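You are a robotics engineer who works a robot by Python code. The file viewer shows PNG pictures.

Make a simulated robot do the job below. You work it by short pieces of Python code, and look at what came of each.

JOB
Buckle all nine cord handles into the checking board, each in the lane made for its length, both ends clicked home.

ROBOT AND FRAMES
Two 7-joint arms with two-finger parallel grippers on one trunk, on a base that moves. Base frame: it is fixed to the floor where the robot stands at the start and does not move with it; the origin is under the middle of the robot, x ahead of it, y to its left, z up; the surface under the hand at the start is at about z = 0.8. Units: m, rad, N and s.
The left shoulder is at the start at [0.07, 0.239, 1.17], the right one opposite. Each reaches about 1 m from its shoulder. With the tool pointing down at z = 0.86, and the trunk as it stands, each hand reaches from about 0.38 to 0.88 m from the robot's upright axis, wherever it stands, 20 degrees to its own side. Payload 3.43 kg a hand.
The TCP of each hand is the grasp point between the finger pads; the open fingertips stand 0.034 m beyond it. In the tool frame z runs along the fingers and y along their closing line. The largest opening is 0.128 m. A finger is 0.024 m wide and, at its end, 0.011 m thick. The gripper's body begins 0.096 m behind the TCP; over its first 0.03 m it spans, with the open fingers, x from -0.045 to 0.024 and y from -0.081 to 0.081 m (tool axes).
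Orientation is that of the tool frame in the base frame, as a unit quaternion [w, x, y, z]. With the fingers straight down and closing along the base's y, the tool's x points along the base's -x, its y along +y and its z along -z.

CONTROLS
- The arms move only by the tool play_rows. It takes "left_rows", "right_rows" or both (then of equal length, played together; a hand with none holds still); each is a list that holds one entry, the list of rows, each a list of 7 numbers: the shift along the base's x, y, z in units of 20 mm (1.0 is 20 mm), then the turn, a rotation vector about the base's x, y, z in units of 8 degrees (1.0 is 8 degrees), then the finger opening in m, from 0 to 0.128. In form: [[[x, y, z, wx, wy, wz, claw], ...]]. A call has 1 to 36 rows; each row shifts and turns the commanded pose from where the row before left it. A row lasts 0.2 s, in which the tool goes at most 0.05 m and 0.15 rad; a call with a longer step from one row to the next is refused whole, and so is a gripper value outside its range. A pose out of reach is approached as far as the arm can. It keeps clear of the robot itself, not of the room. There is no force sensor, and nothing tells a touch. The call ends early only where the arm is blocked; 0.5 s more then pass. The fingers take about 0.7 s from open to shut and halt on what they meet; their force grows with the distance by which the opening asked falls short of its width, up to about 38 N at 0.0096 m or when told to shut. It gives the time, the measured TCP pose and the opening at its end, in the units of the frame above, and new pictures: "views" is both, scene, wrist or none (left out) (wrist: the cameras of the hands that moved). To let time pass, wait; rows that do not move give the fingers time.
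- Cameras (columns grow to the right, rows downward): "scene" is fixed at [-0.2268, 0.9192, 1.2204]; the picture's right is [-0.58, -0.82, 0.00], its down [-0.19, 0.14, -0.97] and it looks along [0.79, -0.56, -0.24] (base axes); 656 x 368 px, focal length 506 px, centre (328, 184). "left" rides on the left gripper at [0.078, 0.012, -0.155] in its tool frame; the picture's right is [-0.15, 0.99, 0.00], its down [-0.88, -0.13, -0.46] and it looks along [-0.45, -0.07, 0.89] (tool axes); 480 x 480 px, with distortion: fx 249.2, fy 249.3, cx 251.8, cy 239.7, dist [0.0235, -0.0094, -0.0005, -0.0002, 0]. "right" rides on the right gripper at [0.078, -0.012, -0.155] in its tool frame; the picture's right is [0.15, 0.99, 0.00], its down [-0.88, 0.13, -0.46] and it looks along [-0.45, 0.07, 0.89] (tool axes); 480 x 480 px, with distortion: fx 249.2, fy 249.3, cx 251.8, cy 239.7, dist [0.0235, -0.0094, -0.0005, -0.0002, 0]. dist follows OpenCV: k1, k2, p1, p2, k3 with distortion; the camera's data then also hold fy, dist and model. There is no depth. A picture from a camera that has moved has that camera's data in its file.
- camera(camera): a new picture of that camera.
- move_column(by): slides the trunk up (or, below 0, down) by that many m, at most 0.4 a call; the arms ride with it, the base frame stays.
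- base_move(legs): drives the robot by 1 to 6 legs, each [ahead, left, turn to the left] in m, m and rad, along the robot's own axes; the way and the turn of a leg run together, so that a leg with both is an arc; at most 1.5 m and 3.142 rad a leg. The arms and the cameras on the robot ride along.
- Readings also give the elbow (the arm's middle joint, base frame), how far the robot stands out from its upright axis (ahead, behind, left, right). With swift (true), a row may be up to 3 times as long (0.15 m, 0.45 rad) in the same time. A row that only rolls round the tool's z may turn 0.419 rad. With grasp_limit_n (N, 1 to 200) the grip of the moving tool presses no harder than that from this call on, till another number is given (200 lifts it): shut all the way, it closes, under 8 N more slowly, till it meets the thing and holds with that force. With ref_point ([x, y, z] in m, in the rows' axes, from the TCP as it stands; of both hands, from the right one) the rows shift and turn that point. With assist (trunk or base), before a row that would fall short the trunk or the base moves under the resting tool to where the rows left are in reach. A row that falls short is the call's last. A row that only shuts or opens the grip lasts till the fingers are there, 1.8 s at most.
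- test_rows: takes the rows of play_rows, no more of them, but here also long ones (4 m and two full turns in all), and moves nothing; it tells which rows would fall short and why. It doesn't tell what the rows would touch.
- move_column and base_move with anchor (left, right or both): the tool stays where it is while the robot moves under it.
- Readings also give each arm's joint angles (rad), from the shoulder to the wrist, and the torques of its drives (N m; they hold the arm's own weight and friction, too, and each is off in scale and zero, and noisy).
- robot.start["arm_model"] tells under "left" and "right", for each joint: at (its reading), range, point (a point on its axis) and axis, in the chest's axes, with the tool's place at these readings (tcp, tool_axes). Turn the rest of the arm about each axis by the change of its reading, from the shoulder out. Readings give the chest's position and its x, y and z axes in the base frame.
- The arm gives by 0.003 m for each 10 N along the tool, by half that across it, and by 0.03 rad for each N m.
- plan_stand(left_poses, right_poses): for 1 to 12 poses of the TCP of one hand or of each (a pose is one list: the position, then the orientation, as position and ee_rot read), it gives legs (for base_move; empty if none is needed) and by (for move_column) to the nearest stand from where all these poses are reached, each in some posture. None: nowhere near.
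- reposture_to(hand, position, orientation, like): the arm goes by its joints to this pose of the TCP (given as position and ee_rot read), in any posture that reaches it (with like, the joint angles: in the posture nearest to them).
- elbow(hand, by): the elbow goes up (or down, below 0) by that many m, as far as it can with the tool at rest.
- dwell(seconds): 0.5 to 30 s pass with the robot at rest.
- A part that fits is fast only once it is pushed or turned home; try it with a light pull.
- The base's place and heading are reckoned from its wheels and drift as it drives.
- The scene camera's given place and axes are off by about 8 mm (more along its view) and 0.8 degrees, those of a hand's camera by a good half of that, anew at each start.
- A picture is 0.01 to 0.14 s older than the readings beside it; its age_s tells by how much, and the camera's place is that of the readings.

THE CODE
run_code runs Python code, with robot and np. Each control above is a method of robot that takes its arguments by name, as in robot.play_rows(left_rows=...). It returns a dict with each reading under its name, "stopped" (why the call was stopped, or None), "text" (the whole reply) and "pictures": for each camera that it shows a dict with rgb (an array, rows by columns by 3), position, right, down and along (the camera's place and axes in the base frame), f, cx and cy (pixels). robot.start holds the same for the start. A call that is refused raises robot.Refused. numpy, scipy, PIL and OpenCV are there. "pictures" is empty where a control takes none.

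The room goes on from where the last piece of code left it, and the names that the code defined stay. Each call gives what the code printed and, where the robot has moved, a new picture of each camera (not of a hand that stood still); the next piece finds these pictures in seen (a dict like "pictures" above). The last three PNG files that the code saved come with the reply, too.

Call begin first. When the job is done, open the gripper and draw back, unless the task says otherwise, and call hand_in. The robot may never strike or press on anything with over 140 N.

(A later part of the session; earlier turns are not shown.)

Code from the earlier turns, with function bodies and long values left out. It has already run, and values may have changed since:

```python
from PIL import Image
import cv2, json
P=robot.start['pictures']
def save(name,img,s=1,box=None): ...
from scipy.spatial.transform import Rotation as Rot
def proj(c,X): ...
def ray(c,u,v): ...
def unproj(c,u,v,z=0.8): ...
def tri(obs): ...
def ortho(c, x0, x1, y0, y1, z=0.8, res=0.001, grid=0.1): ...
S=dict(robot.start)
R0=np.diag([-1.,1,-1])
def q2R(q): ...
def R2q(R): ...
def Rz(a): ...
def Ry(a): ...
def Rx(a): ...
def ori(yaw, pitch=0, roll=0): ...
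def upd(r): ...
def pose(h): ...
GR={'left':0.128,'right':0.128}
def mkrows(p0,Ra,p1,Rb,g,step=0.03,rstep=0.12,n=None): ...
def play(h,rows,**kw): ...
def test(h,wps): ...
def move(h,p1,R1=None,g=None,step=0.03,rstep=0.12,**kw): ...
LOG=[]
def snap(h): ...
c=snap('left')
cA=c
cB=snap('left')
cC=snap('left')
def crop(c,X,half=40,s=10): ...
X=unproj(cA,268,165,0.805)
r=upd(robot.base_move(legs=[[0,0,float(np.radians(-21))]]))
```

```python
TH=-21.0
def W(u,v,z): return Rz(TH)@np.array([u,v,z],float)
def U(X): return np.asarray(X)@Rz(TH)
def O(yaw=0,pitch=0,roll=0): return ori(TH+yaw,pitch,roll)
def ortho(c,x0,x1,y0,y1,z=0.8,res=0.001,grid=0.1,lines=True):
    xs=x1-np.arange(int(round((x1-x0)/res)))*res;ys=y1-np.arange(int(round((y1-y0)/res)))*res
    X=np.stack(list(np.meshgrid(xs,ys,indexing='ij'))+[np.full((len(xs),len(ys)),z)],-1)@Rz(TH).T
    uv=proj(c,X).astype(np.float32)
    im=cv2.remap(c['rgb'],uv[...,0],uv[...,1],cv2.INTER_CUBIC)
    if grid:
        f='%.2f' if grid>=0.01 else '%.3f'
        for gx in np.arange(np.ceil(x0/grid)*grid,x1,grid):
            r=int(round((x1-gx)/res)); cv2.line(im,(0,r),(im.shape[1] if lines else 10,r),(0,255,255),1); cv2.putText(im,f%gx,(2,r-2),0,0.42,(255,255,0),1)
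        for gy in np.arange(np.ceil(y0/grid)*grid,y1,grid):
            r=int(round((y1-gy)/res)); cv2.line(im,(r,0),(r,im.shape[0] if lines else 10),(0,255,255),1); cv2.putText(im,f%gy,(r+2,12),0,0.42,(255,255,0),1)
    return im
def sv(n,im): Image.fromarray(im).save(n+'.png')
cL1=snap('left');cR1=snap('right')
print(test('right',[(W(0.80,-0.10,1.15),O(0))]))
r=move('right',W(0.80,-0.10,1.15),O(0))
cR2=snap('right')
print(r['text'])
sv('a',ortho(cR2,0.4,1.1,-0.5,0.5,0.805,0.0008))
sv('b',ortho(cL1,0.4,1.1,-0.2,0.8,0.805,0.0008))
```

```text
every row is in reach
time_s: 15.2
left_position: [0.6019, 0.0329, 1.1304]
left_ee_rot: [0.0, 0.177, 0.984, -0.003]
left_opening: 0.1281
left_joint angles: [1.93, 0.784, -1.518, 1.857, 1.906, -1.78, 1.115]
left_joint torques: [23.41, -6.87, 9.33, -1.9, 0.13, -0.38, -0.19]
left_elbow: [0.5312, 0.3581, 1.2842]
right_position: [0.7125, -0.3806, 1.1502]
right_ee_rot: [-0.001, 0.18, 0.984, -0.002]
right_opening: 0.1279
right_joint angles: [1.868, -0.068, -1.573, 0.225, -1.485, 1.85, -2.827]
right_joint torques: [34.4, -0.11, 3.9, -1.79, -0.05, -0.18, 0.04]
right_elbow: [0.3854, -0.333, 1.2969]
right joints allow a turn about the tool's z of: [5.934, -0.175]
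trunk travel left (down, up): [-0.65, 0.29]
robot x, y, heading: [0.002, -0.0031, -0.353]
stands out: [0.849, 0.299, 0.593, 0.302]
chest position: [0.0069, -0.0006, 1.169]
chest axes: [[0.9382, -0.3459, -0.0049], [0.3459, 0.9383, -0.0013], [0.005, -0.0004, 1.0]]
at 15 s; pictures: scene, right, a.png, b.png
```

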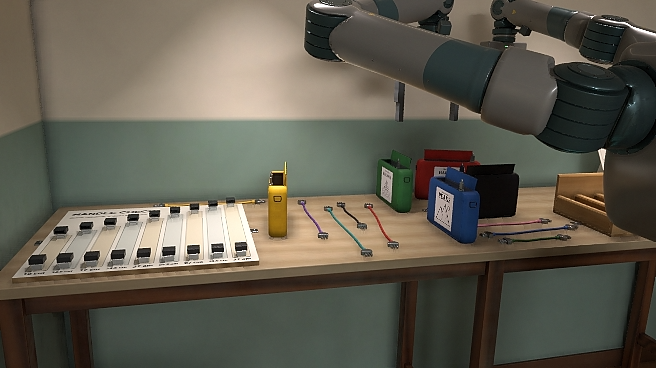

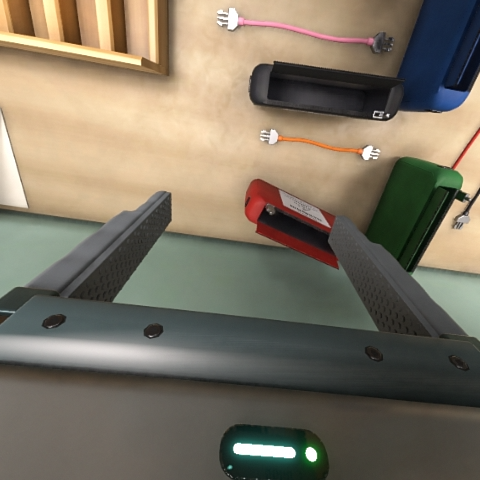

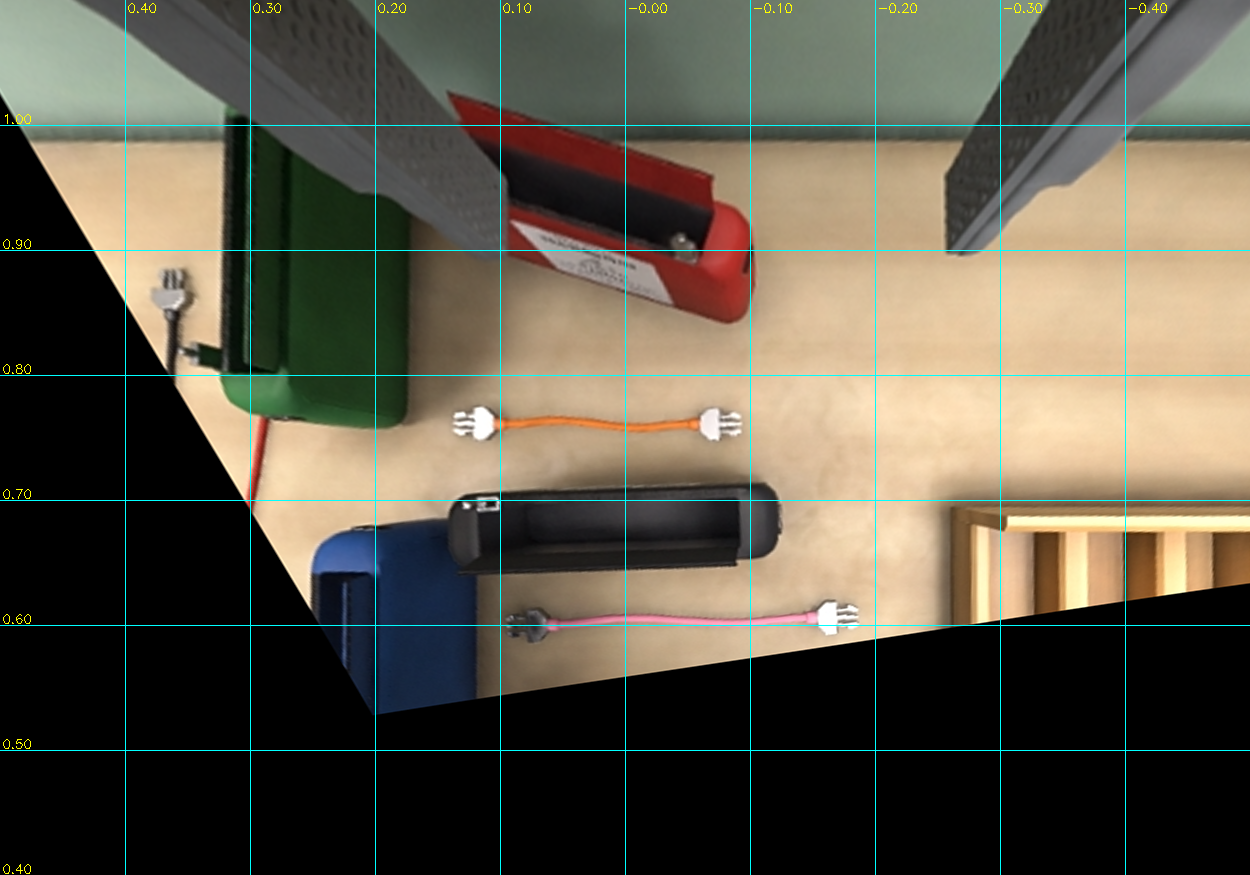

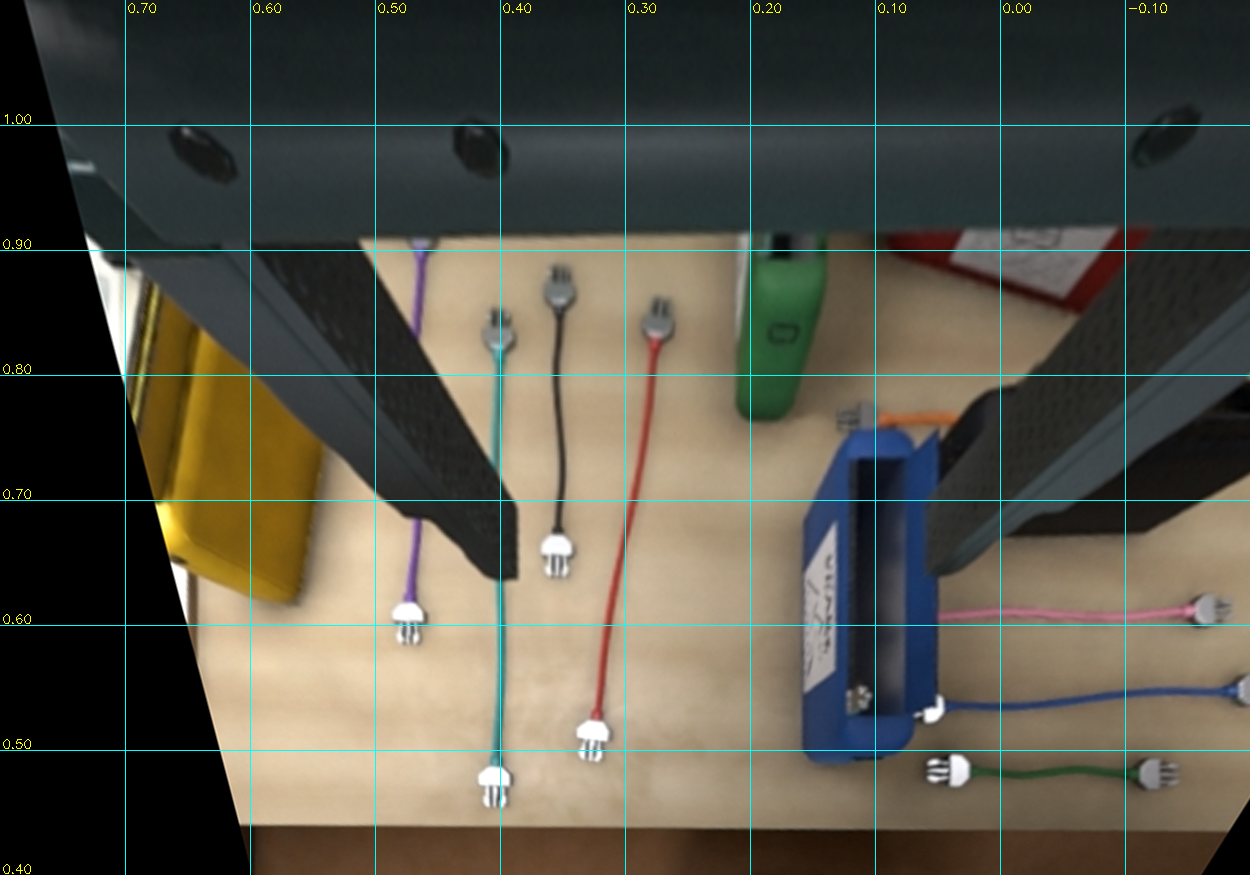

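```python
r=move('right',W(0.5,-0.2,1.15),O(0))
AM=robot.start['arm_model']
def fk(h,q):
    m=AM[h];R=np.eye(3);t=np.zeros(3);pts=[]
    for i in range(7):
        p=np.array(m['point'][i]);a=np.array(m['axis'][i]);a=a/np.linalg.norm(a)
        pts.append(R@p+t)
        Ri=Rot.from_rotvec(a*(q[i]-m['at'][i])).as_matrix()
        t=t+R@(p-Ri@p);R=R@Ri
    return R@np.array(m['tcp'])+t,R@np.array(m['tool_axes']).T,np.array(pts)
def chest():
    return np.array(S['chest position']),np.array(S['chest axes']).T
for h in('left','right'):
    p,R,pts=fk(h,S[h+'_joint angles']);cp,cR=chest()
    print(h,cp+cR@p,pose(h)[0],cp+cR@pts[3],S[h+'_elbow'])
    print(cR@R,pose(h)[1])
for q in ([2.8,0,0,2.0,0,0,0],[2.8,0,-1.57,2.0,0,0,0],[2.3,0,0,2.0,0,0,0],[-0.5,0.1,0,2.0,0,-1.5,0],[0.3,0.1,0,2.4,0,0,0],[2.8,0,-1.57,1.6,1.57,-1.57,0]):
    p,R,pts=fk('left',q);print(q,'tcp',p,'z',R[:,2],'elbow',pts[3],'wrist',pts[5])
print(r['text'])
```

```text
move err [-0.0029 -0.0014 -0.001 ] [ 0.0709 -0.2462 -0.2041]
left [0.5966 0.033  1.1328] [0.6006 0.0316 1.13  ] [0.5314 0.3563 1.2855] [0.5327, 0.3566, 1.2861]
[[-0.9378  0.3471  0.0038]
 [ 0.3471  0.9378 -0.0082]
 [-0.0064 -0.0063 -1.    ]] [[-0.938   0.3466 -0.0027]
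 [ 0.3466  0.938  -0.0036]
 [ 0.0013 -0.0043 -1.    ]]
right [ 0.3882 -0.3658  1.1515] [ 0.3922 -0.3673  1.149 ] [ 0.1667 -0.6106  1.31  ] [0.1656, -0.611, 1.3077]
[[-0.9316  0.3633  0.0085]
 [ 0.3633  0.9317 -0.0021]
 [-0.0087  0.0011 -1.    ]] [[-0.9323  0.3617  0.0043]
 [ 0.3617  0.9323  0.0012]
 [-0.0036  0.0027 -1.    ]]
[2.8, 0, 0, 2.0, 0, 0, 0] tcp [-0.3972  0.2393  0.3957] z [-0.9958  0.0001 -0.0917] elbow [0.176  0.2394 0.4157] wrist [-0.1622  0.2394  0.4174]
[2.8, 0, -1.57, 2.0, 0, 0, 0] tcp [ 0.1374 -0.3274  0.2081] z [-0.1385 -0.9093 -0.3926] elbow [0.2068 0.2067 0.4049] wrist [ 0.17   -0.1129  0.3008]
[2.3, 0, 0, 2.0, 0, 0, 0] tcp [-0.1512  0.2393  0.5689] z [-0.9179  0.0001  0.3969] elbow [0.3614 0.2394 0.3117] wrist [0.0654 0.2394 0.4753]
[-0.5, 0.1, 0, 2.0, 0, -1.5, 0] tcp [ 0.2259  0.2917 -0.6803] z [ 0.0063  0.0876 -0.9962] elbow [-0.109   0.2822 -0.3898] wrist [ 0.2243  0.2711 -0.4452]
[0.3, 0.1, 0, 2.4, 0, 0, 0] tcp [0.4965 0.2421 0.1068] z [ 0.4247 -0.0735  0.9024] elbow [ 0.2239  0.2822 -0.3962] wrist [ 0.3963  0.2596 -0.1062]
[2.8, 0, -1.57, 1.6, 1.57, -1.57, 0] tcp [ 0.4367 -0.1311  0.3485] z [ 0.9439 -0.0017 -0.3302] elbow [0.2068 0.2067 0.4049] wrist [ 0.214  -0.1306  0.4265]
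time_s: 18.4
left_position: [0.6006, 0.0316, 1.13]
left_ee_rot: [-0.001, 0.176, 0.984, -0.002]
left_opening: 0.1281
left_joint angles: [1.93, 0.782, -1.518, 1.852, 1.904, -1.78, 1.112]
left_joint torques: [23.28, -6.81, 8.76, -1.99, 0.03, -0.32, -0.22]
left_elbow: [0.5327, 0.3566, 1.2861]
right_position: [0.3922, -0.3673, 1.149]
right_ee_rot: [0.002, 0.184, 0.983, 0.001]
right_opening: 0.1279
right_joint angles: [2.007, 0.773, -1.511, 2.004, -1.136, 1.758, -1.841]
right_joint torques: [21.63, -4.76, 9.61, -4.36, 0.06, 0.15, -0.03]
right_elbow: [0.1656, -0.611, 1.3077]
right joints allow a turn about the tool's z of: [5.236, -1.222]
trunk travel left (down, up): [-0.65, 0.29]
robot x, y, heading: [0.002, -0.0031, -0.353]
stands out: [0.605, 0.299, 0.591, 0.586]
chest position: [0.0046, -0.0017, 1.1686]
chest axes: [[0.9382, -0.3459, -0.0041], [0.3459, 0.9383, -0.0001], [0.0039, -0.0013, 1.0]]
at 18 s; pictures: scene, right
```

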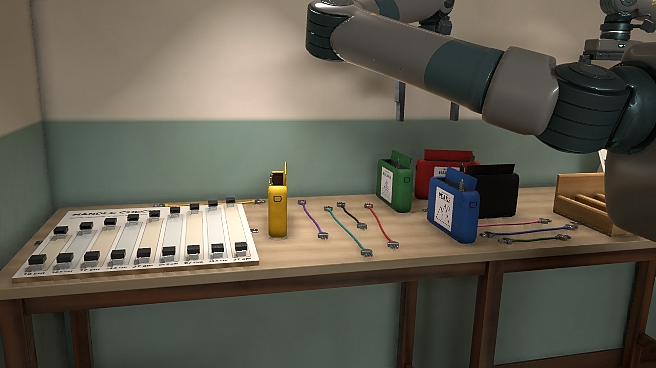

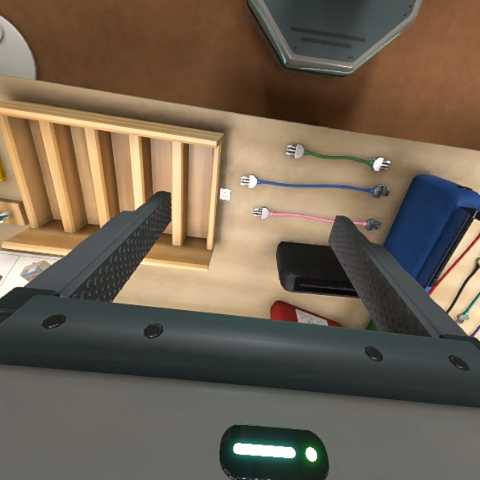

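```python
r=upd(robot.base_move(legs=[[0.0,0.42,0]]))
print(r['text'])
def bs():
    x,y,h=S['robot x, y, heading']; u=U([x,y,0]); print('base u,v,head',u[:2],np.degrees(h)-TH,'out',S['stands out'],'elbows',U(S['left_elbow']),U(S['right_elbow']))
bs()
print(test('left',[(W(0.68,0.80,1.12),O(0))]))
r=move('left',W(0.68,0.80,1.12),O(0));bs()
cL2=snap('left')
sv('a',ortho(cL2,0.35,1.1,0.4,1.3,0.815,0.0007))
```

```text
time_s: 21.4
left_position: [0.7455, 0.4209, 1.1299]
left_ee_rot: [0.0, 0.177, 0.984, -0.003]
left_opening: 0.1281
left_joint angles: [1.93, 0.784, -1.518, 1.854, 1.904, -1.78, 1.112]
left_joint torques: [22.53, -6.35, 9.15, -2.42, 0.06, -0.14, -0.22]
left_elbow: [0.6761, 0.745, 1.2875]
right_position: [0.5369, 0.0214, 1.1489]
right_ee_rot: [0.001, 0.185, 0.983, 0.001]
right_opening: 0.1279
right_joint angles: [2.005, 0.771, -1.511, 2.002, -1.134, 1.758, -1.843]
right_joint torques: [22.46, -5.03, 9.78, -5.0, -0.09, -0.06, -0.08]
right_elbow: [0.3114, -0.2225, 1.3106]
trunk travel left (down, up): [-0.649, 0.291]
robot x, y, heading: [0.1449, 0.3841, -0.351]
stands out: [0.604, 0.299, 0.592, 0.585]
chest position: [0.1489, 0.3865, 1.1685]
chest axes: [[0.9377, -0.3474, -0.004], [0.3474, 0.9377, -0.0007], [0.0039, -0.0008, 1.0]]
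base u,v,head [-0.0024  0.4105] 0.8891813909081066 out [0.604, 0.299, 0.592, 0.585] elbows [0.3642 0.9378 1.2875] [ 0.3705 -0.0961  1.3106]
every row is in reach
move err [-0.     -0.0024  0.0022] [-0.1127  0.0209  0.0212]
base u,v,head [-0.0023  0.4104] 0.8891813909081066 out [0.743, 0.299, 0.583, 0.586] elbows [0.3805 0.9294 1.2698] [ 0.3689 -0.0991  1.3106]
at 23 s; pictures: scene, right, left, a.png
```

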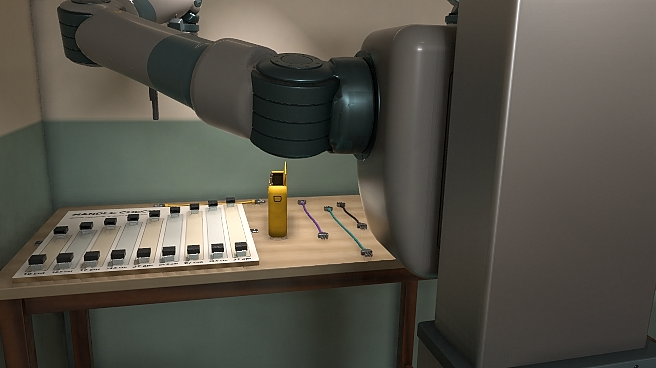

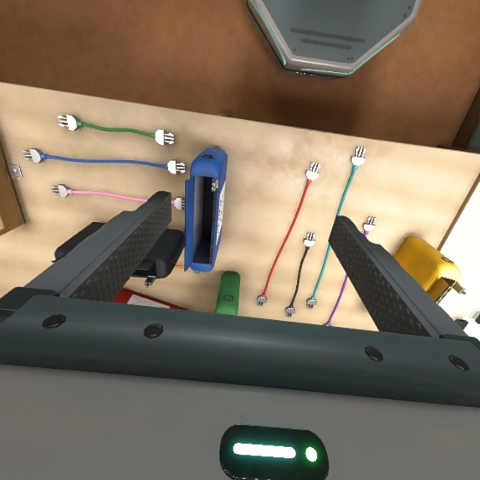

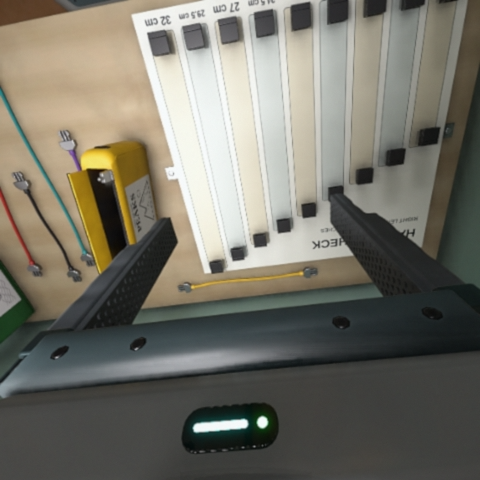

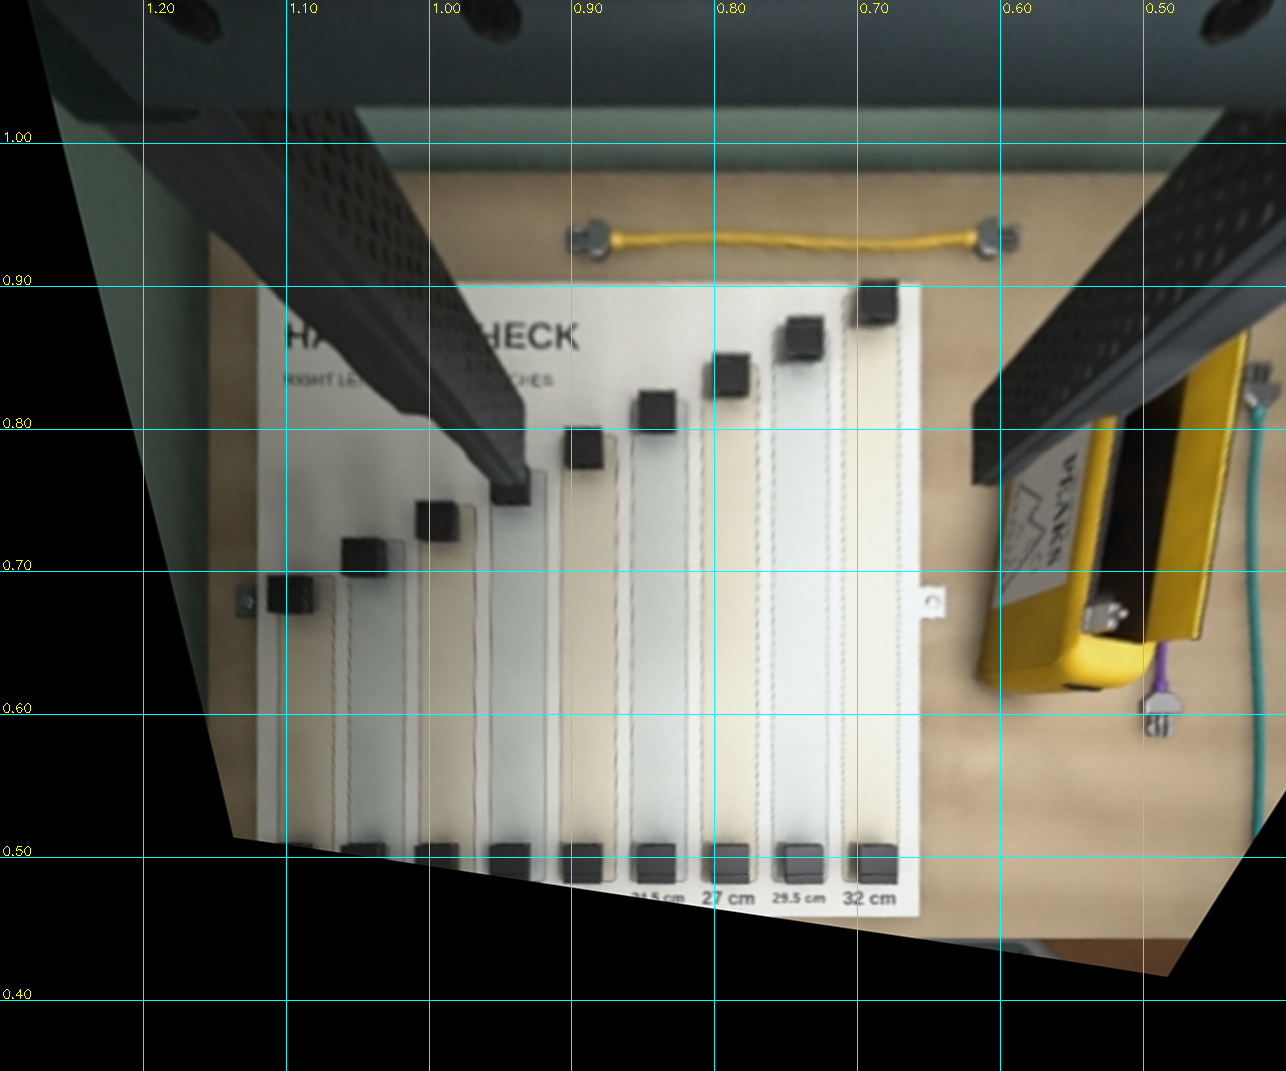

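```python
r=move('left',W(0.55,0.85,1.02),O(0,20));bs()
cL3=snap('left')
r=move('left',W(0.60,0.85,1.10),O(45,35));bs()
cL4=snap('left')
r=move('left',W(0.52,0.76,0.90),O(0,0));bs()
cL5=snap('left')
save('a.png',cL3['rgb'][::-1,::-1],3,(0,150,480,480))
save('b.png',cL4['rgb'][::-1,::-1],3,(0,150,480,480))
save('c.png',cL5['rgb'][::-1,::-1],4,(60,150,420,400))
```

```text
move err [-0.0019  0.0006 -0.0014] [ 0.1854 -0.1853 -0.1399]
base u,v,head [-0.0023  0.4104] 0.8891813909081066 out [0.581, 0.299, 0.718, 0.585] elbows [0.2024 1.0569 1.1944] [ 0.3694 -0.0984  1.3118]
base u,v,head [-0.0024  0.4105] 0.8891813909081066 out [0.683, 0.299, 0.67, 0.585] elbows [0.2905 1.0135 1.2327] [ 0.3713 -0.0955  1.3089]
move err [ 0.0001 -0.0019 -0.002 ] [ 0.2963 -0.2881  0.0212]
base u,v,head [-0.0024  0.4105] 0.8891813909081066 out [0.582, 0.299, 0.671, 0.586] elbows [0.2989 1.0144 1.1629] [ 0.368  -0.0982  1.3137]
at 30 s; pictures: scene, left, a.png, b.png, c.png
```

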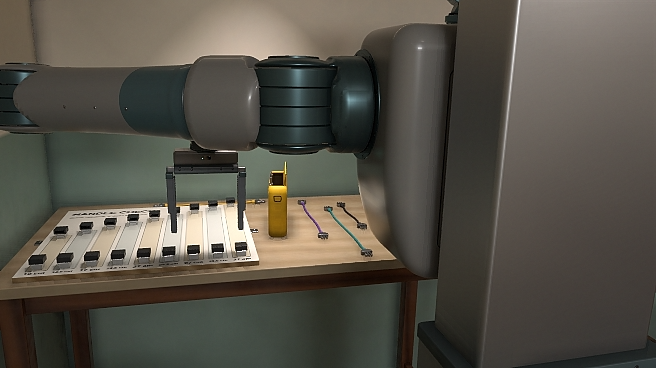

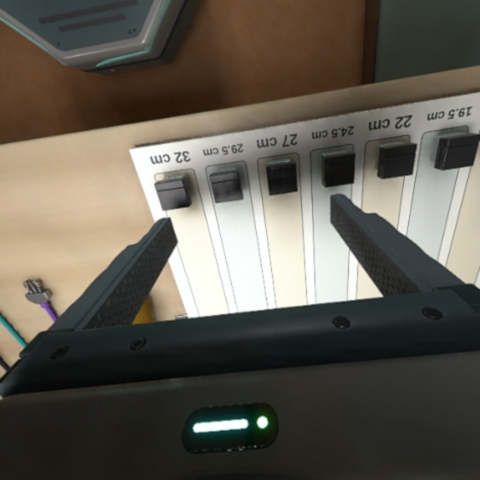

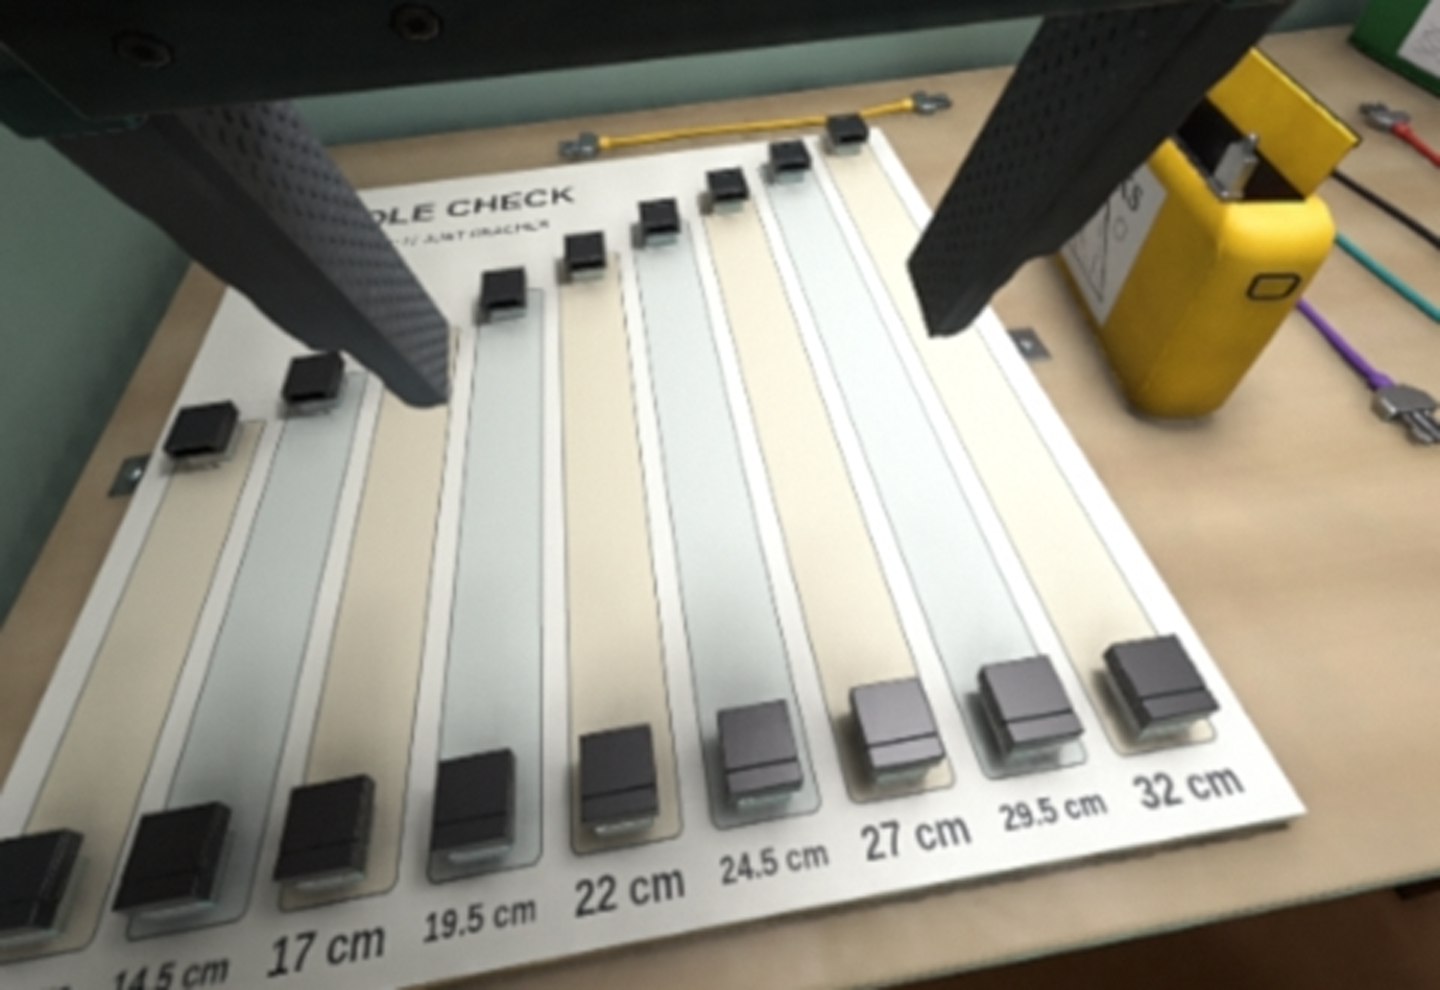

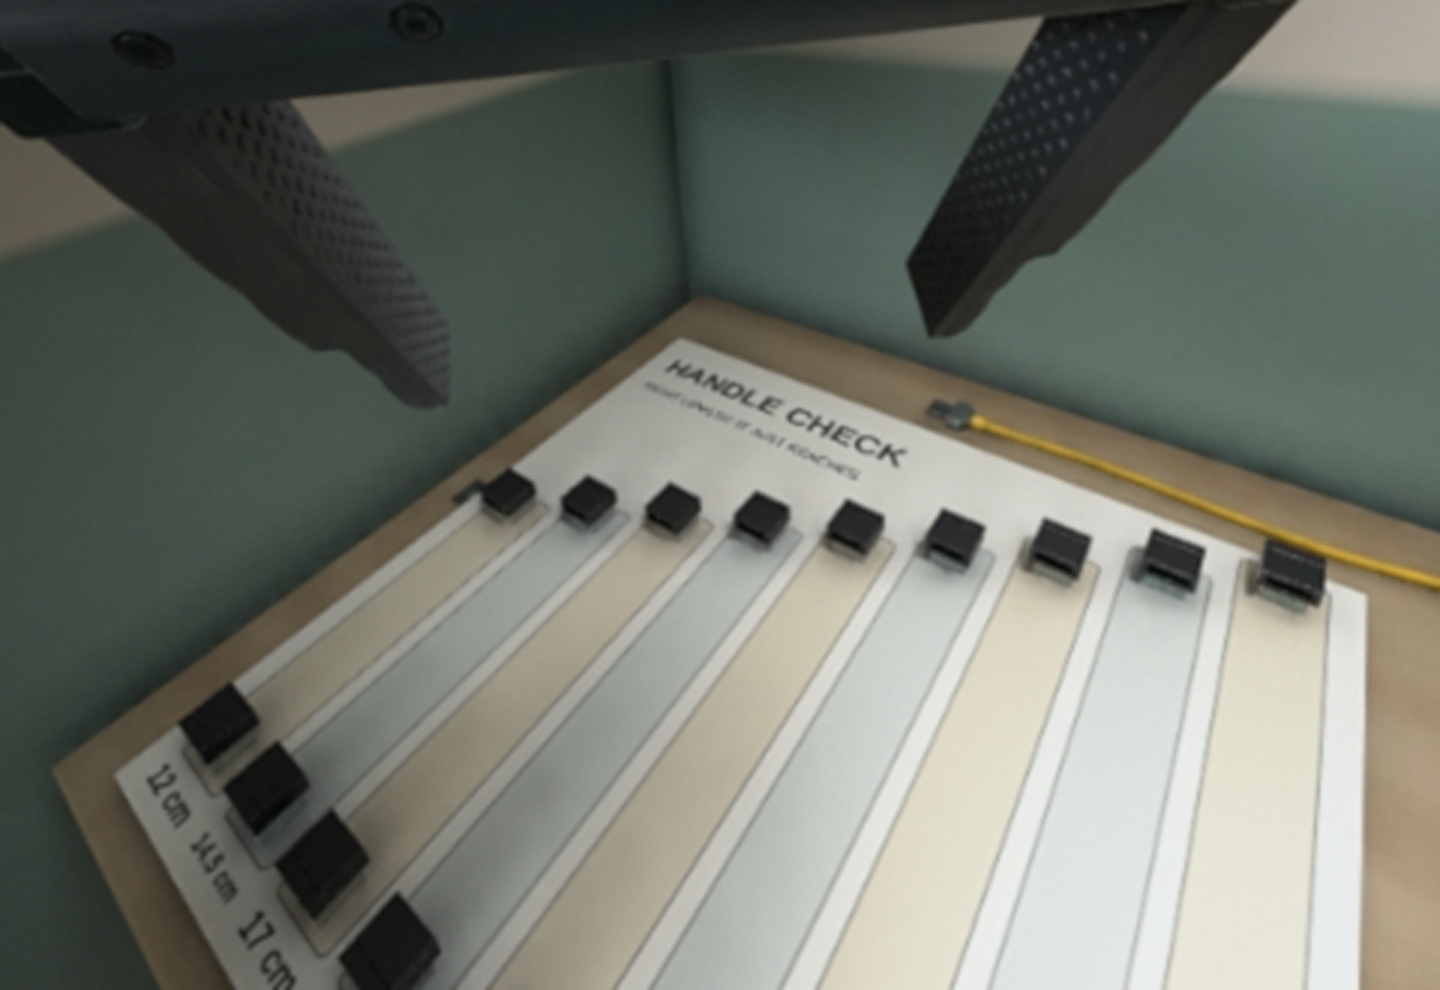

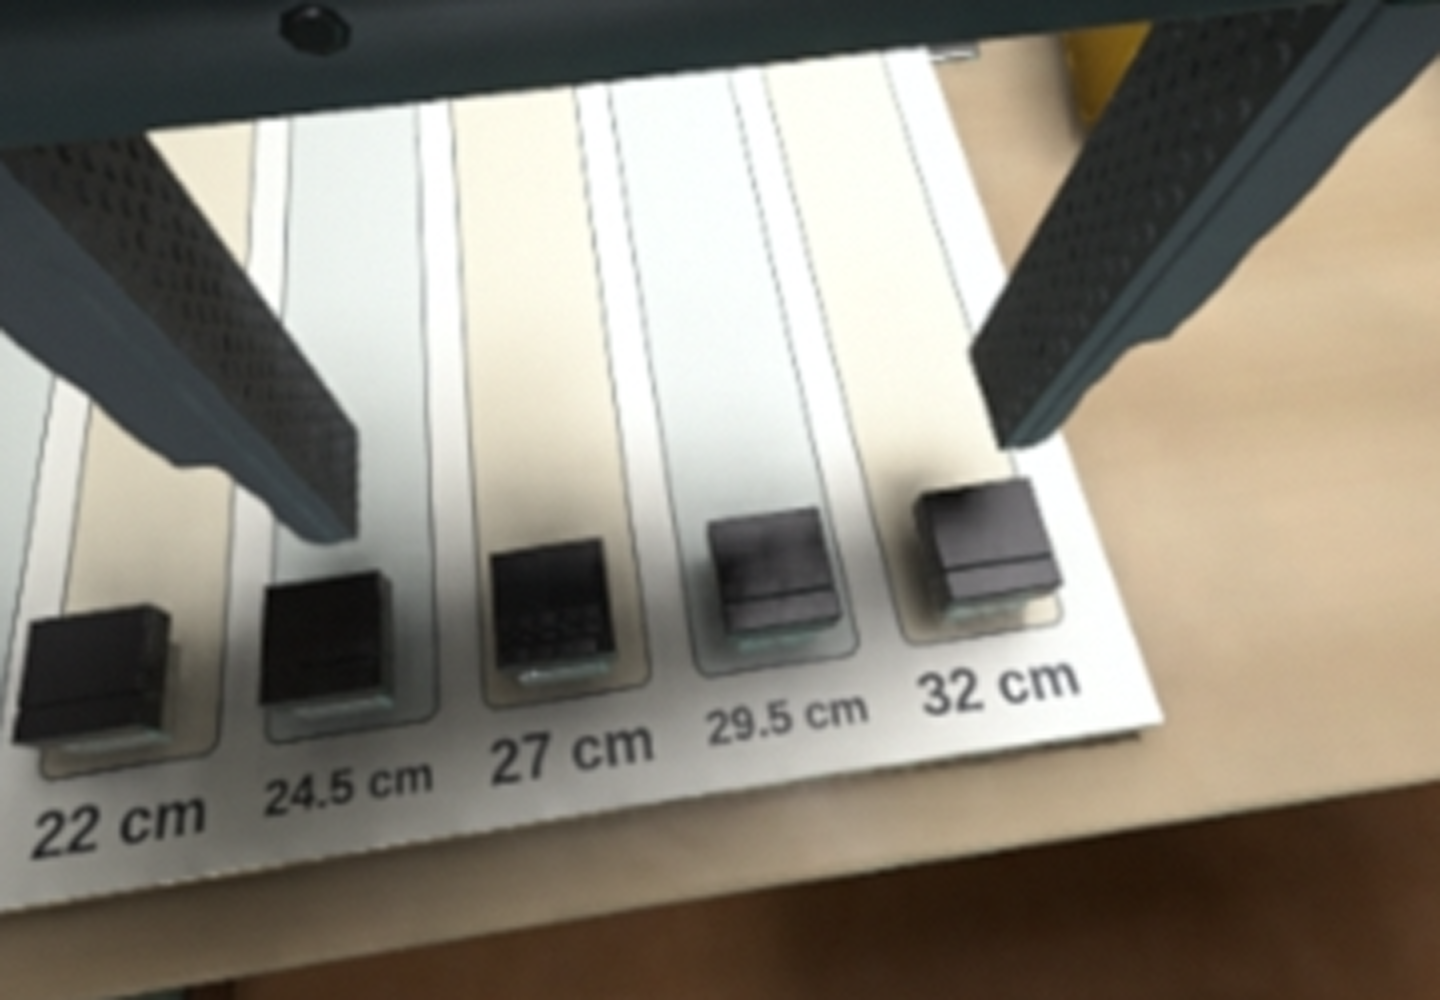

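```python
r=move('left',W(0.55,0.62,1.13),O(0,0));bs()
sc=P['scene']
save('a.png',sc['rgb'],10,(0,100,100,220))
def unf(x,y,s=3,x0=0,y0=150): return 479-((x+.5)/s-.5+x0),479-((y+.5)/s-.5+y0)
# wall corner as a vertical line: intersect in plan
def planint(c1,p1,c2,p2):
    d1=ray(c1,*p1)[:2];d2=ray(c2,*p2)[:2]
    t=np.linalg.solve(np.array([d1,-d2]).T,c2['position'][:2]-c1['position'][:2]);return U(list(c1['position'][:2]+t[0]*d1)+[0])
print('corner',planint(cL4,unf(668,62),sc,(42,121)),planint(cL4,unf(690,280),sc,(42,121)))
print('table corner',U(unproj(cL4,*unf(702,295),0.8)),U(unproj(cL4,*unf(53,768),0.8)))
print('table corner scene',U(unproj(sc,57,208,0.8)))
d=U(ray(cL4,*unf(668,62)));p=U(cL4['position']);print(p,d)
for uu in(0.99,1.0,1.01,1.02): print(uu,p+d*(uu-p[0])/d[0])
print('paint line left wall',U(ray(cL4,*unf(10,260))),U(ray(cL4,*unf(500,97))),'back',U(ray(cL4,*unf(1430,105))))
```

```text
move err [0.0019 0.005  0.0002] [-0.1126  0.0209  0.2674]
base u,v,head [-0.0023  0.4104] 0.8891813909081066 out [0.608, 0.299, 0.565, 0.586] elbows [0.3877 0.9109 1.2855] [ 0.3691 -0.0985  1.3099]
corner [1.019  1.2009 0.    ] [1.0264 1.2029 0.    ]
table corner [0.9913 1.1596 0.8   ] [0.441  1.1648 0.8   ]
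table corner scene [1.0434 1.1985 0.8   ]
[0.4844 0.7511 1.1817] [ 0.7462  0.6278 -0.2213]
0.99 [0.99   1.1765 1.0317]
1.0 [1.     1.1849 1.0288]
1.01 [1.01   1.1933 1.0258]
1.02 [1.02   1.2017 1.0228]
paint line left wall [ 0.0981  0.9509 -0.2937] [ 0.5854  0.7744 -0.2401] back [ 0.9611 -0.1075 -0.2543]
at 32 s; pictures: scene, left, a.png
```

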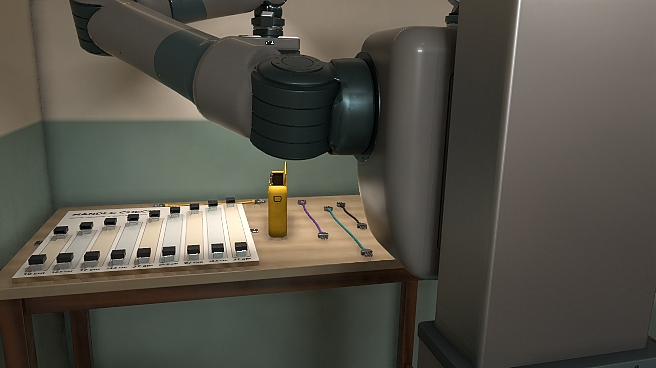

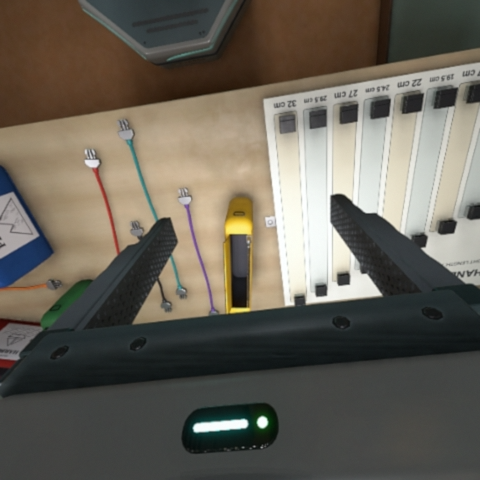

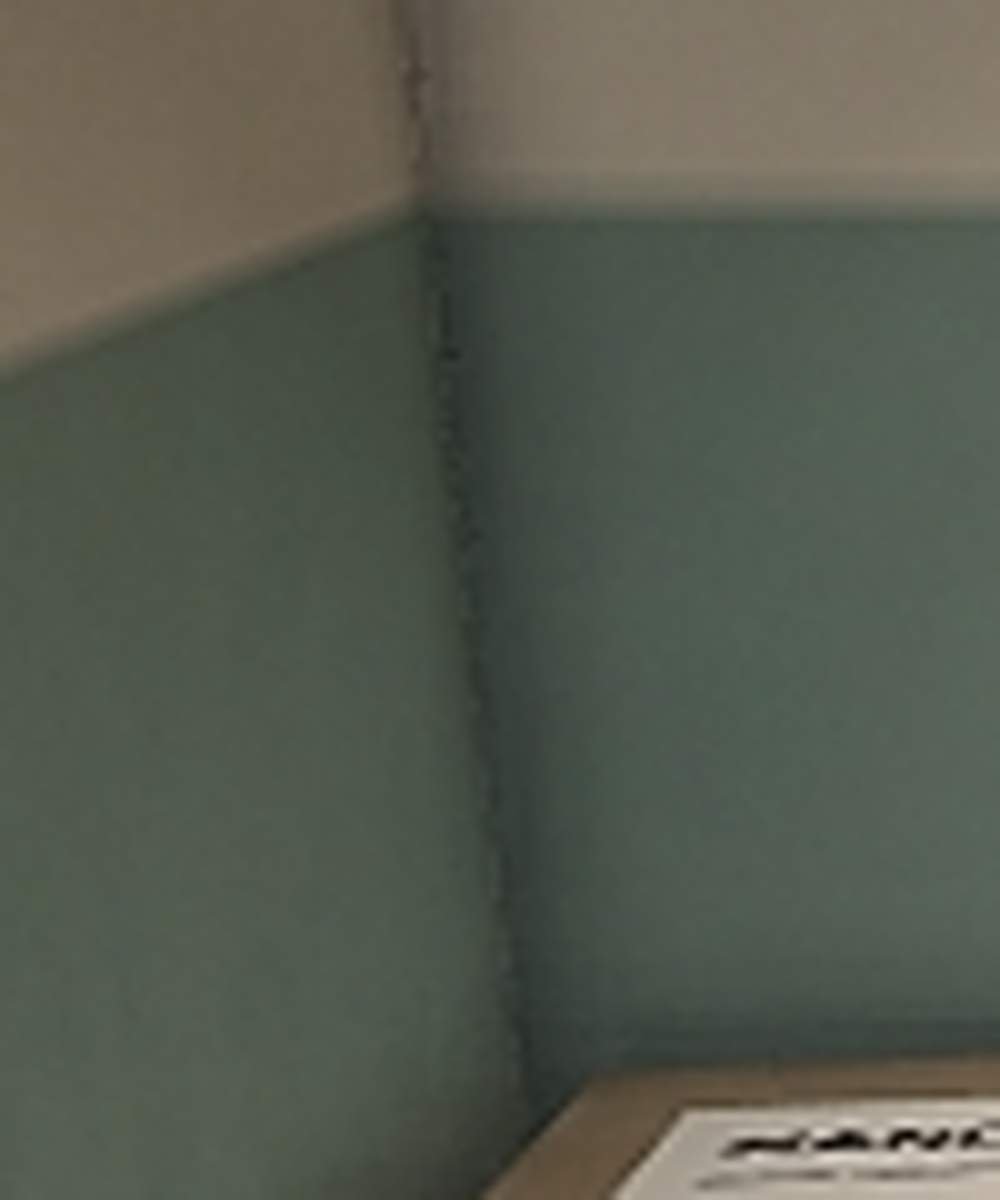

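```python
r=upd(robot.base_move(legs=[[-0.06,-0.25,0]]));bs()
q0=np.array(S['left_joint angles']);print(q0)
cp,cR=chest()
def showpath(h,qa,qb,n=6):
    cp,cR=chest()
    for t in np.linspace(0,1,n):
        q=np.array(qa)*(1-t)+np.array(qb)*t
        p,R,pts=fk(h,q);print('%.2f'%t,'tcp',U(cp+cR@p),'elbow',U(cp+cR@pts[3]),'wrist',U(cp+cR@pts[5]),'z',U(cR@R[:,2]))
q1=[1.6,1.5,-1.5,1.85,1.57,-1.6,1.1]
q2=[0.6,1.3,-0.6,1.9,0.9,-1.4,1.1]
q3=[-0.4,0.5,-0.1,1.9,0.3,-1.45,1.3]
q4=[-0.6,0.12,0,1.9,0,-1.3,1.57]
for a,b in((q0,q1),(q1,q2),(q2,q3),(q3,q4)): showpath('left',a,b,4);print()
```

```text
base u,v,head [-0.0622  0.1643] 1.0610687294473529 out [0.608, 0.299, 0.565, 0.586] elbows [0.3274 0.6594 1.2857] [ 0.3144 -0.3444  1.3074]
[ 1.901  0.705 -1.482  1.833  1.895 -1.791  1.166]
0.00 tcp [0.4888 0.3768 1.133 ] elbow [0.3297 0.6635 1.2849] wrist [0.4878 0.3767 1.369 ] z [ 0.004   0.0008 -1.    ]
0.33 tcp [0.5022 0.4979 1.0799] elbow [0.2621 0.7446 1.2334] wrist [0.4943 0.5128 1.3153] z [ 0.0333 -0.0627 -0.9975]
0.67 tcp [0.4759 0.6268 1.0224] elbow [0.1701 0.802  1.1942] wrist [0.4605 0.6408 1.2575] z [ 0.065  -0.0588 -0.9962]
1.00 tcp [0.4063 0.7534 0.9714] elbow [0.0622 0.8317 1.1736] wrist [0.3891 0.7518 1.2067] z [ 0.0726  0.0068 -0.9974]

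0.00 tcp [0.4063 0.7534 0.9714] elbow [0.0622 0.8317 1.1736] wrist [0.3891 0.7518 1.2067] z [ 0.0726  0.0068 -0.9974]
0.33 tcp [0.4525 0.7566 0.9504] elbow [0.0879 0.8272 1.1542] wrist [0.4086 0.7234 1.1799] z [ 0.1856  0.1411 -0.9725]
0.67 tcp [0.4899 0.7557 0.9239] elbow [0.1016 0.8216 1.1192] wrist [0.4174 0.7029 1.1422] z [ 0.3069  0.2244 -0.9249]
1.00 tcp [0.5104 0.7626 0.8948] elbow [0.0967 0.815  1.0755] wrist [0.412  0.6949 1.0983] z [ 0.4167  0.287  -0.8626]

0.00 tcp [0.5104 0.7626 0.8948] elbow [0.0967 0.815  1.0755] wrist [0.412  0.6949 1.0983] z [ 0.4167  0.287  -0.8626]
0.33 tcp [0.4806 0.6814 0.74  ] elbow [0.0899 0.768  0.9544] wrist [0.4008 0.635  0.9571] z [ 0.338   0.197  -0.9203]
0.67 tcp [0.3786 0.6169 0.5997] elbow [0.012  0.6969 0.8536] wrist [0.3301 0.5851 0.8285] z [ 0.205   0.1349 -0.9695]
1.00 tcp [0.2091 0.573  0.4958] elbow [-0.1142  0.6065  0.8092] wrist [0.2088 0.5451 0.7302] z [ 0.0011  0.1184 -0.993 ]

0.00 tcp [0.2091 0.573  0.4958] elbow [-0.1142  0.6065  0.8092] wrist [0.2088 0.5451 0.7302] z [ 0.0011  0.1184 -0.993 ]
0.33 tcp [0.1786 0.5377 0.4731] elbow [-0.1471  0.5577  0.798 ] wrist [0.1758 0.5137 0.7079] z [ 0.0114  0.1021 -0.9948]
0.67 tcp [0.1447 0.5042 0.4557] elbow [-0.1789  0.5066  0.795 ] wrist [0.1417 0.4816 0.6906] z [ 0.012   0.0958 -0.9954]
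1.00 tcp [0.1078 0.4725 0.4433] elbow [-0.2081  0.4539  0.8001] wrist [0.1073 0.4492 0.6782] z [ 0.0019  0.0987 -0.9952]
at 35 s; pictures: scene, right, left
```

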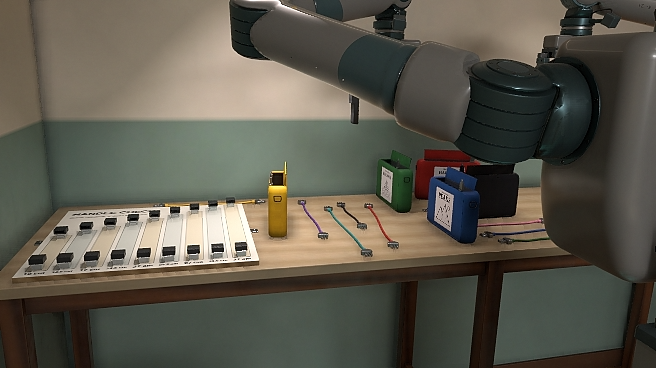

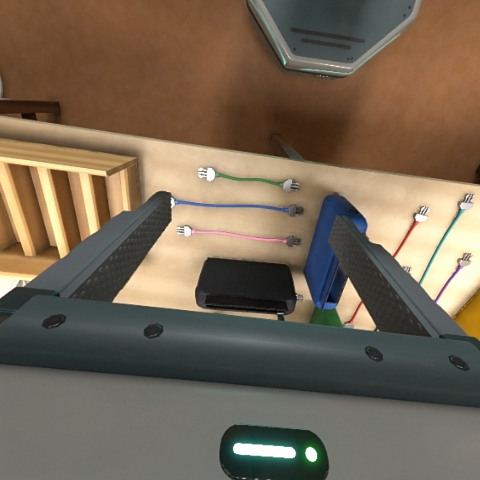

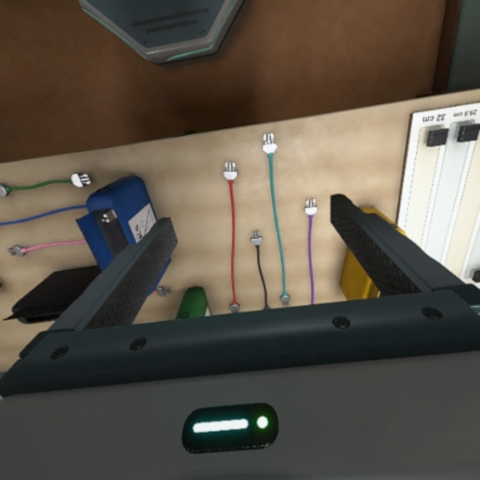

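```python
print(test('left',[(W(0.20,0.70,1.05),O(45)),(W(0.18,0.68,0.62),O(45))]))
r=move('left',W(0.20,0.70,1.05),O(45));bs();print(S['left_joint angles'])
c=snap('left')
r=move('left',W(0.18,0.68,0.62),O(45));bs();print(S['left_joint angles'],S['chest position'])
q4=[-0.55,0.15,0,2.05,0,-1.5,1.57]
showpath('left',S['left_joint angles'],q4)
```

```text
every row is in reach
move err [-0.0016  0.0007 -0.0017] [ 0.1836 -0.3125 -0.0987]
base u,v,head [-0.0622  0.1643] 0.9464771704211898 out [0.544, 0.299, 0.734, 0.584] elbows [-0.088   0.8276  1.1499] [ 0.3163 -0.343   1.309 ]
[1.855, 1.855, -1.372, 2.339, 1.847, -1.96, 1.299]
move err [ 0.002   0.0008 -0.0001] [ 0.3364  0.0715 -0.0987]
base u,v,head [-0.0622  0.1643] 1.0610687294473529 out [0.544, 0.299, 0.74, 0.584] elbows [0.0432 0.8308 1.1264] [ 0.3175 -0.3438  1.3089]
[1.148, 1.503, -2.232, 2.087, 0.791, -0.721, 1.737] [0.0058, 0.1751, 1.1677]
0.00 tcp [0.1778 0.6808 0.6223] elbow [0.0395 0.8321 1.1269] wrist [0.1776 0.6799 0.8583] z [ 0.0006  0.0042 -1.    ]
0.20 tcp [0.2812 0.5674 0.5964] elbow [0.1182 0.801  1.0437] wrist [0.2502 0.5744 0.8302] z [ 0.1312 -0.0293 -0.991 ]
0.40 tcp [0.3375 0.4236 0.5843] elbow [0.1286 0.7407 0.9294] wrist [0.2743 0.4604 0.8087] z [ 0.2677 -0.156  -0.9508]
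0.60 tcp [0.3576 0.3449 0.5851] elbow [0.0657 0.66   0.8271] wrist [0.2707 0.3924 0.7993] z [ 0.3681 -0.201  -0.9078]
0.80 tcp [0.3181 0.3779 0.5542] elbow [-0.0518  0.5667  0.7735] wrist [0.2397 0.3953 0.7761] z [ 0.3321 -0.0736 -0.9404]
1.00 tcp [0.1443 0.4825 0.4983] elbow [-0.1898  0.4666  0.7895] wrist [0.1432 0.4527 0.7324] z [ 0.0046  0.1265 -0.992 ]
at 43 s; pictures: scene, left
```

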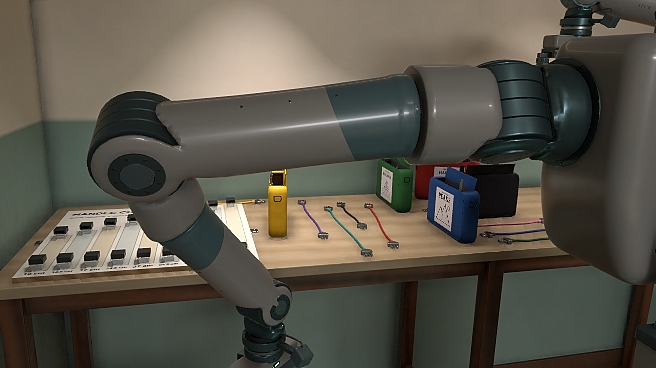

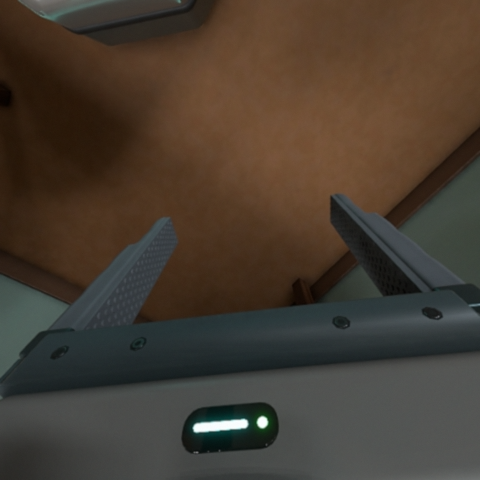

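```python
def fkw(h,q):
    p,R,pts=fk(h,q);cp,cR=chest();return cp+cR@p,cR@R,pts@cR.T+cp
q4=[-0.65,0.12,0,2.05,0,-1.4,1.57]
p,R,pts=fkw('left',q4);print(U(p),U(R.T),U(pts))
showpath('left',S['left_joint angles'],q4)
try:
    r=upd(robot.reposture_to(hand='left',position=list(map(float,p)),orientation=list(map(float,R2q(R))),like=q4));print(r['text']);bs()
except robot.Refused as e: print(e)
```

```text
[0.0993 0.4653 0.4847] [[-0.0581 -0.9938 -0.0944]
 [-0.9983  0.0582  0.0019]
 [ 0.0036  0.0944 -0.9956]] [[ 0.0052  0.3297  1.1681]
 [ 0.0041  0.4059  1.168 ]
 [-0.0732  0.4201  1.0663]
 [-0.2275  0.4534  0.8092]
 [-0.1269  0.4524  0.7588]
 [ 0.0984  0.443   0.7196]
 [ 0.0986  0.4482  0.6649]]
0.00 tcp [0.1778 0.6808 0.6223] elbow [0.0395 0.8321 1.1269] wrist [0.1776 0.6799 0.8583] z [ 0.0006  0.0042 -1.    ]
0.20 tcp [0.2721 0.5593 0.5906] elbow [0.1174 0.7999 1.0397] wrist [0.2442 0.5719 0.8247] z [ 0.1181 -0.053  -0.9916]
0.40 tcp [0.3168 0.4064 0.5737] elbow [0.1207 0.7373 0.9208] wrist [0.2601 0.4549 0.7976] z [ 0.2404 -0.2052 -0.9488]
0.60 tcp [0.3288 0.322  0.5717] elbow [0.0456 0.6534 0.8193] wrist [0.2482 0.3849 0.7844] z [ 0.3415 -0.2664 -0.9014]
0.80 tcp [0.2837 0.3547 0.5378] elbow [-0.084   0.5567  0.7755] wrist [0.2078 0.3868 0.7589] z [ 0.3212 -0.1358 -0.9373]
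1.00 tcp [0.0993 0.4653 0.4847] elbow [-0.2275  0.4534  0.8092] wrist [0.0984 0.443  0.7196] z [ 0.0036  0.0944 -0.9956]
time_s: 48.7
left_position: [0.2594, 0.3983, 0.4851]
left_ee_rot: [0.038, -0.541, 0.84, 0.027]
left_opening: 0.1281
left_joint angles: [-0.654, 0.091, 0.026, 2.051, -0.007, -1.395, 1.532]
left_joint torques: [-6.11, 0.38, 0.45, 4.85, -0.13, -0.22, -0.14]
left_elbow: [-0.056, 0.4942, 0.8109]
right_position: [0.3946, -0.1934, 1.1483]
right_ee_rot: [0.002, 0.184, 0.983, 0.001]
right_opening: 0.1279
right_joint angles: [2.004, 0.77, -1.515, 1.995, -1.136, 1.758, -1.848]
right_joint torques: [22.82, -4.43, 9.27, -4.16, -0.08, -0.1, -0.04]
right_elbow: [0.1717, -0.4358, 1.308]
trunk travel left (down, up): [-0.65, 0.29]
robot x, y, heading: [0.0008, 0.1757, -0.348]
stands out: [0.544, 0.299, 0.334, 0.586]
chest position: [0.0043, 0.1723, 1.1697]
chest axes: [[0.9388, -0.3444, -0.0017], [0.3444, 0.9388, 0.0005], [0.0014, -0.0011, 1.0]]
base u,v,head [-0.0622  0.1643] 1.0610687294473529 out [0.544, 0.299, 0.334, 0.586] elbows [-0.2294  0.4413  0.8109] [ 0.3165 -0.3453  1.308 ]
at 49 s; pictures: scene, left
```

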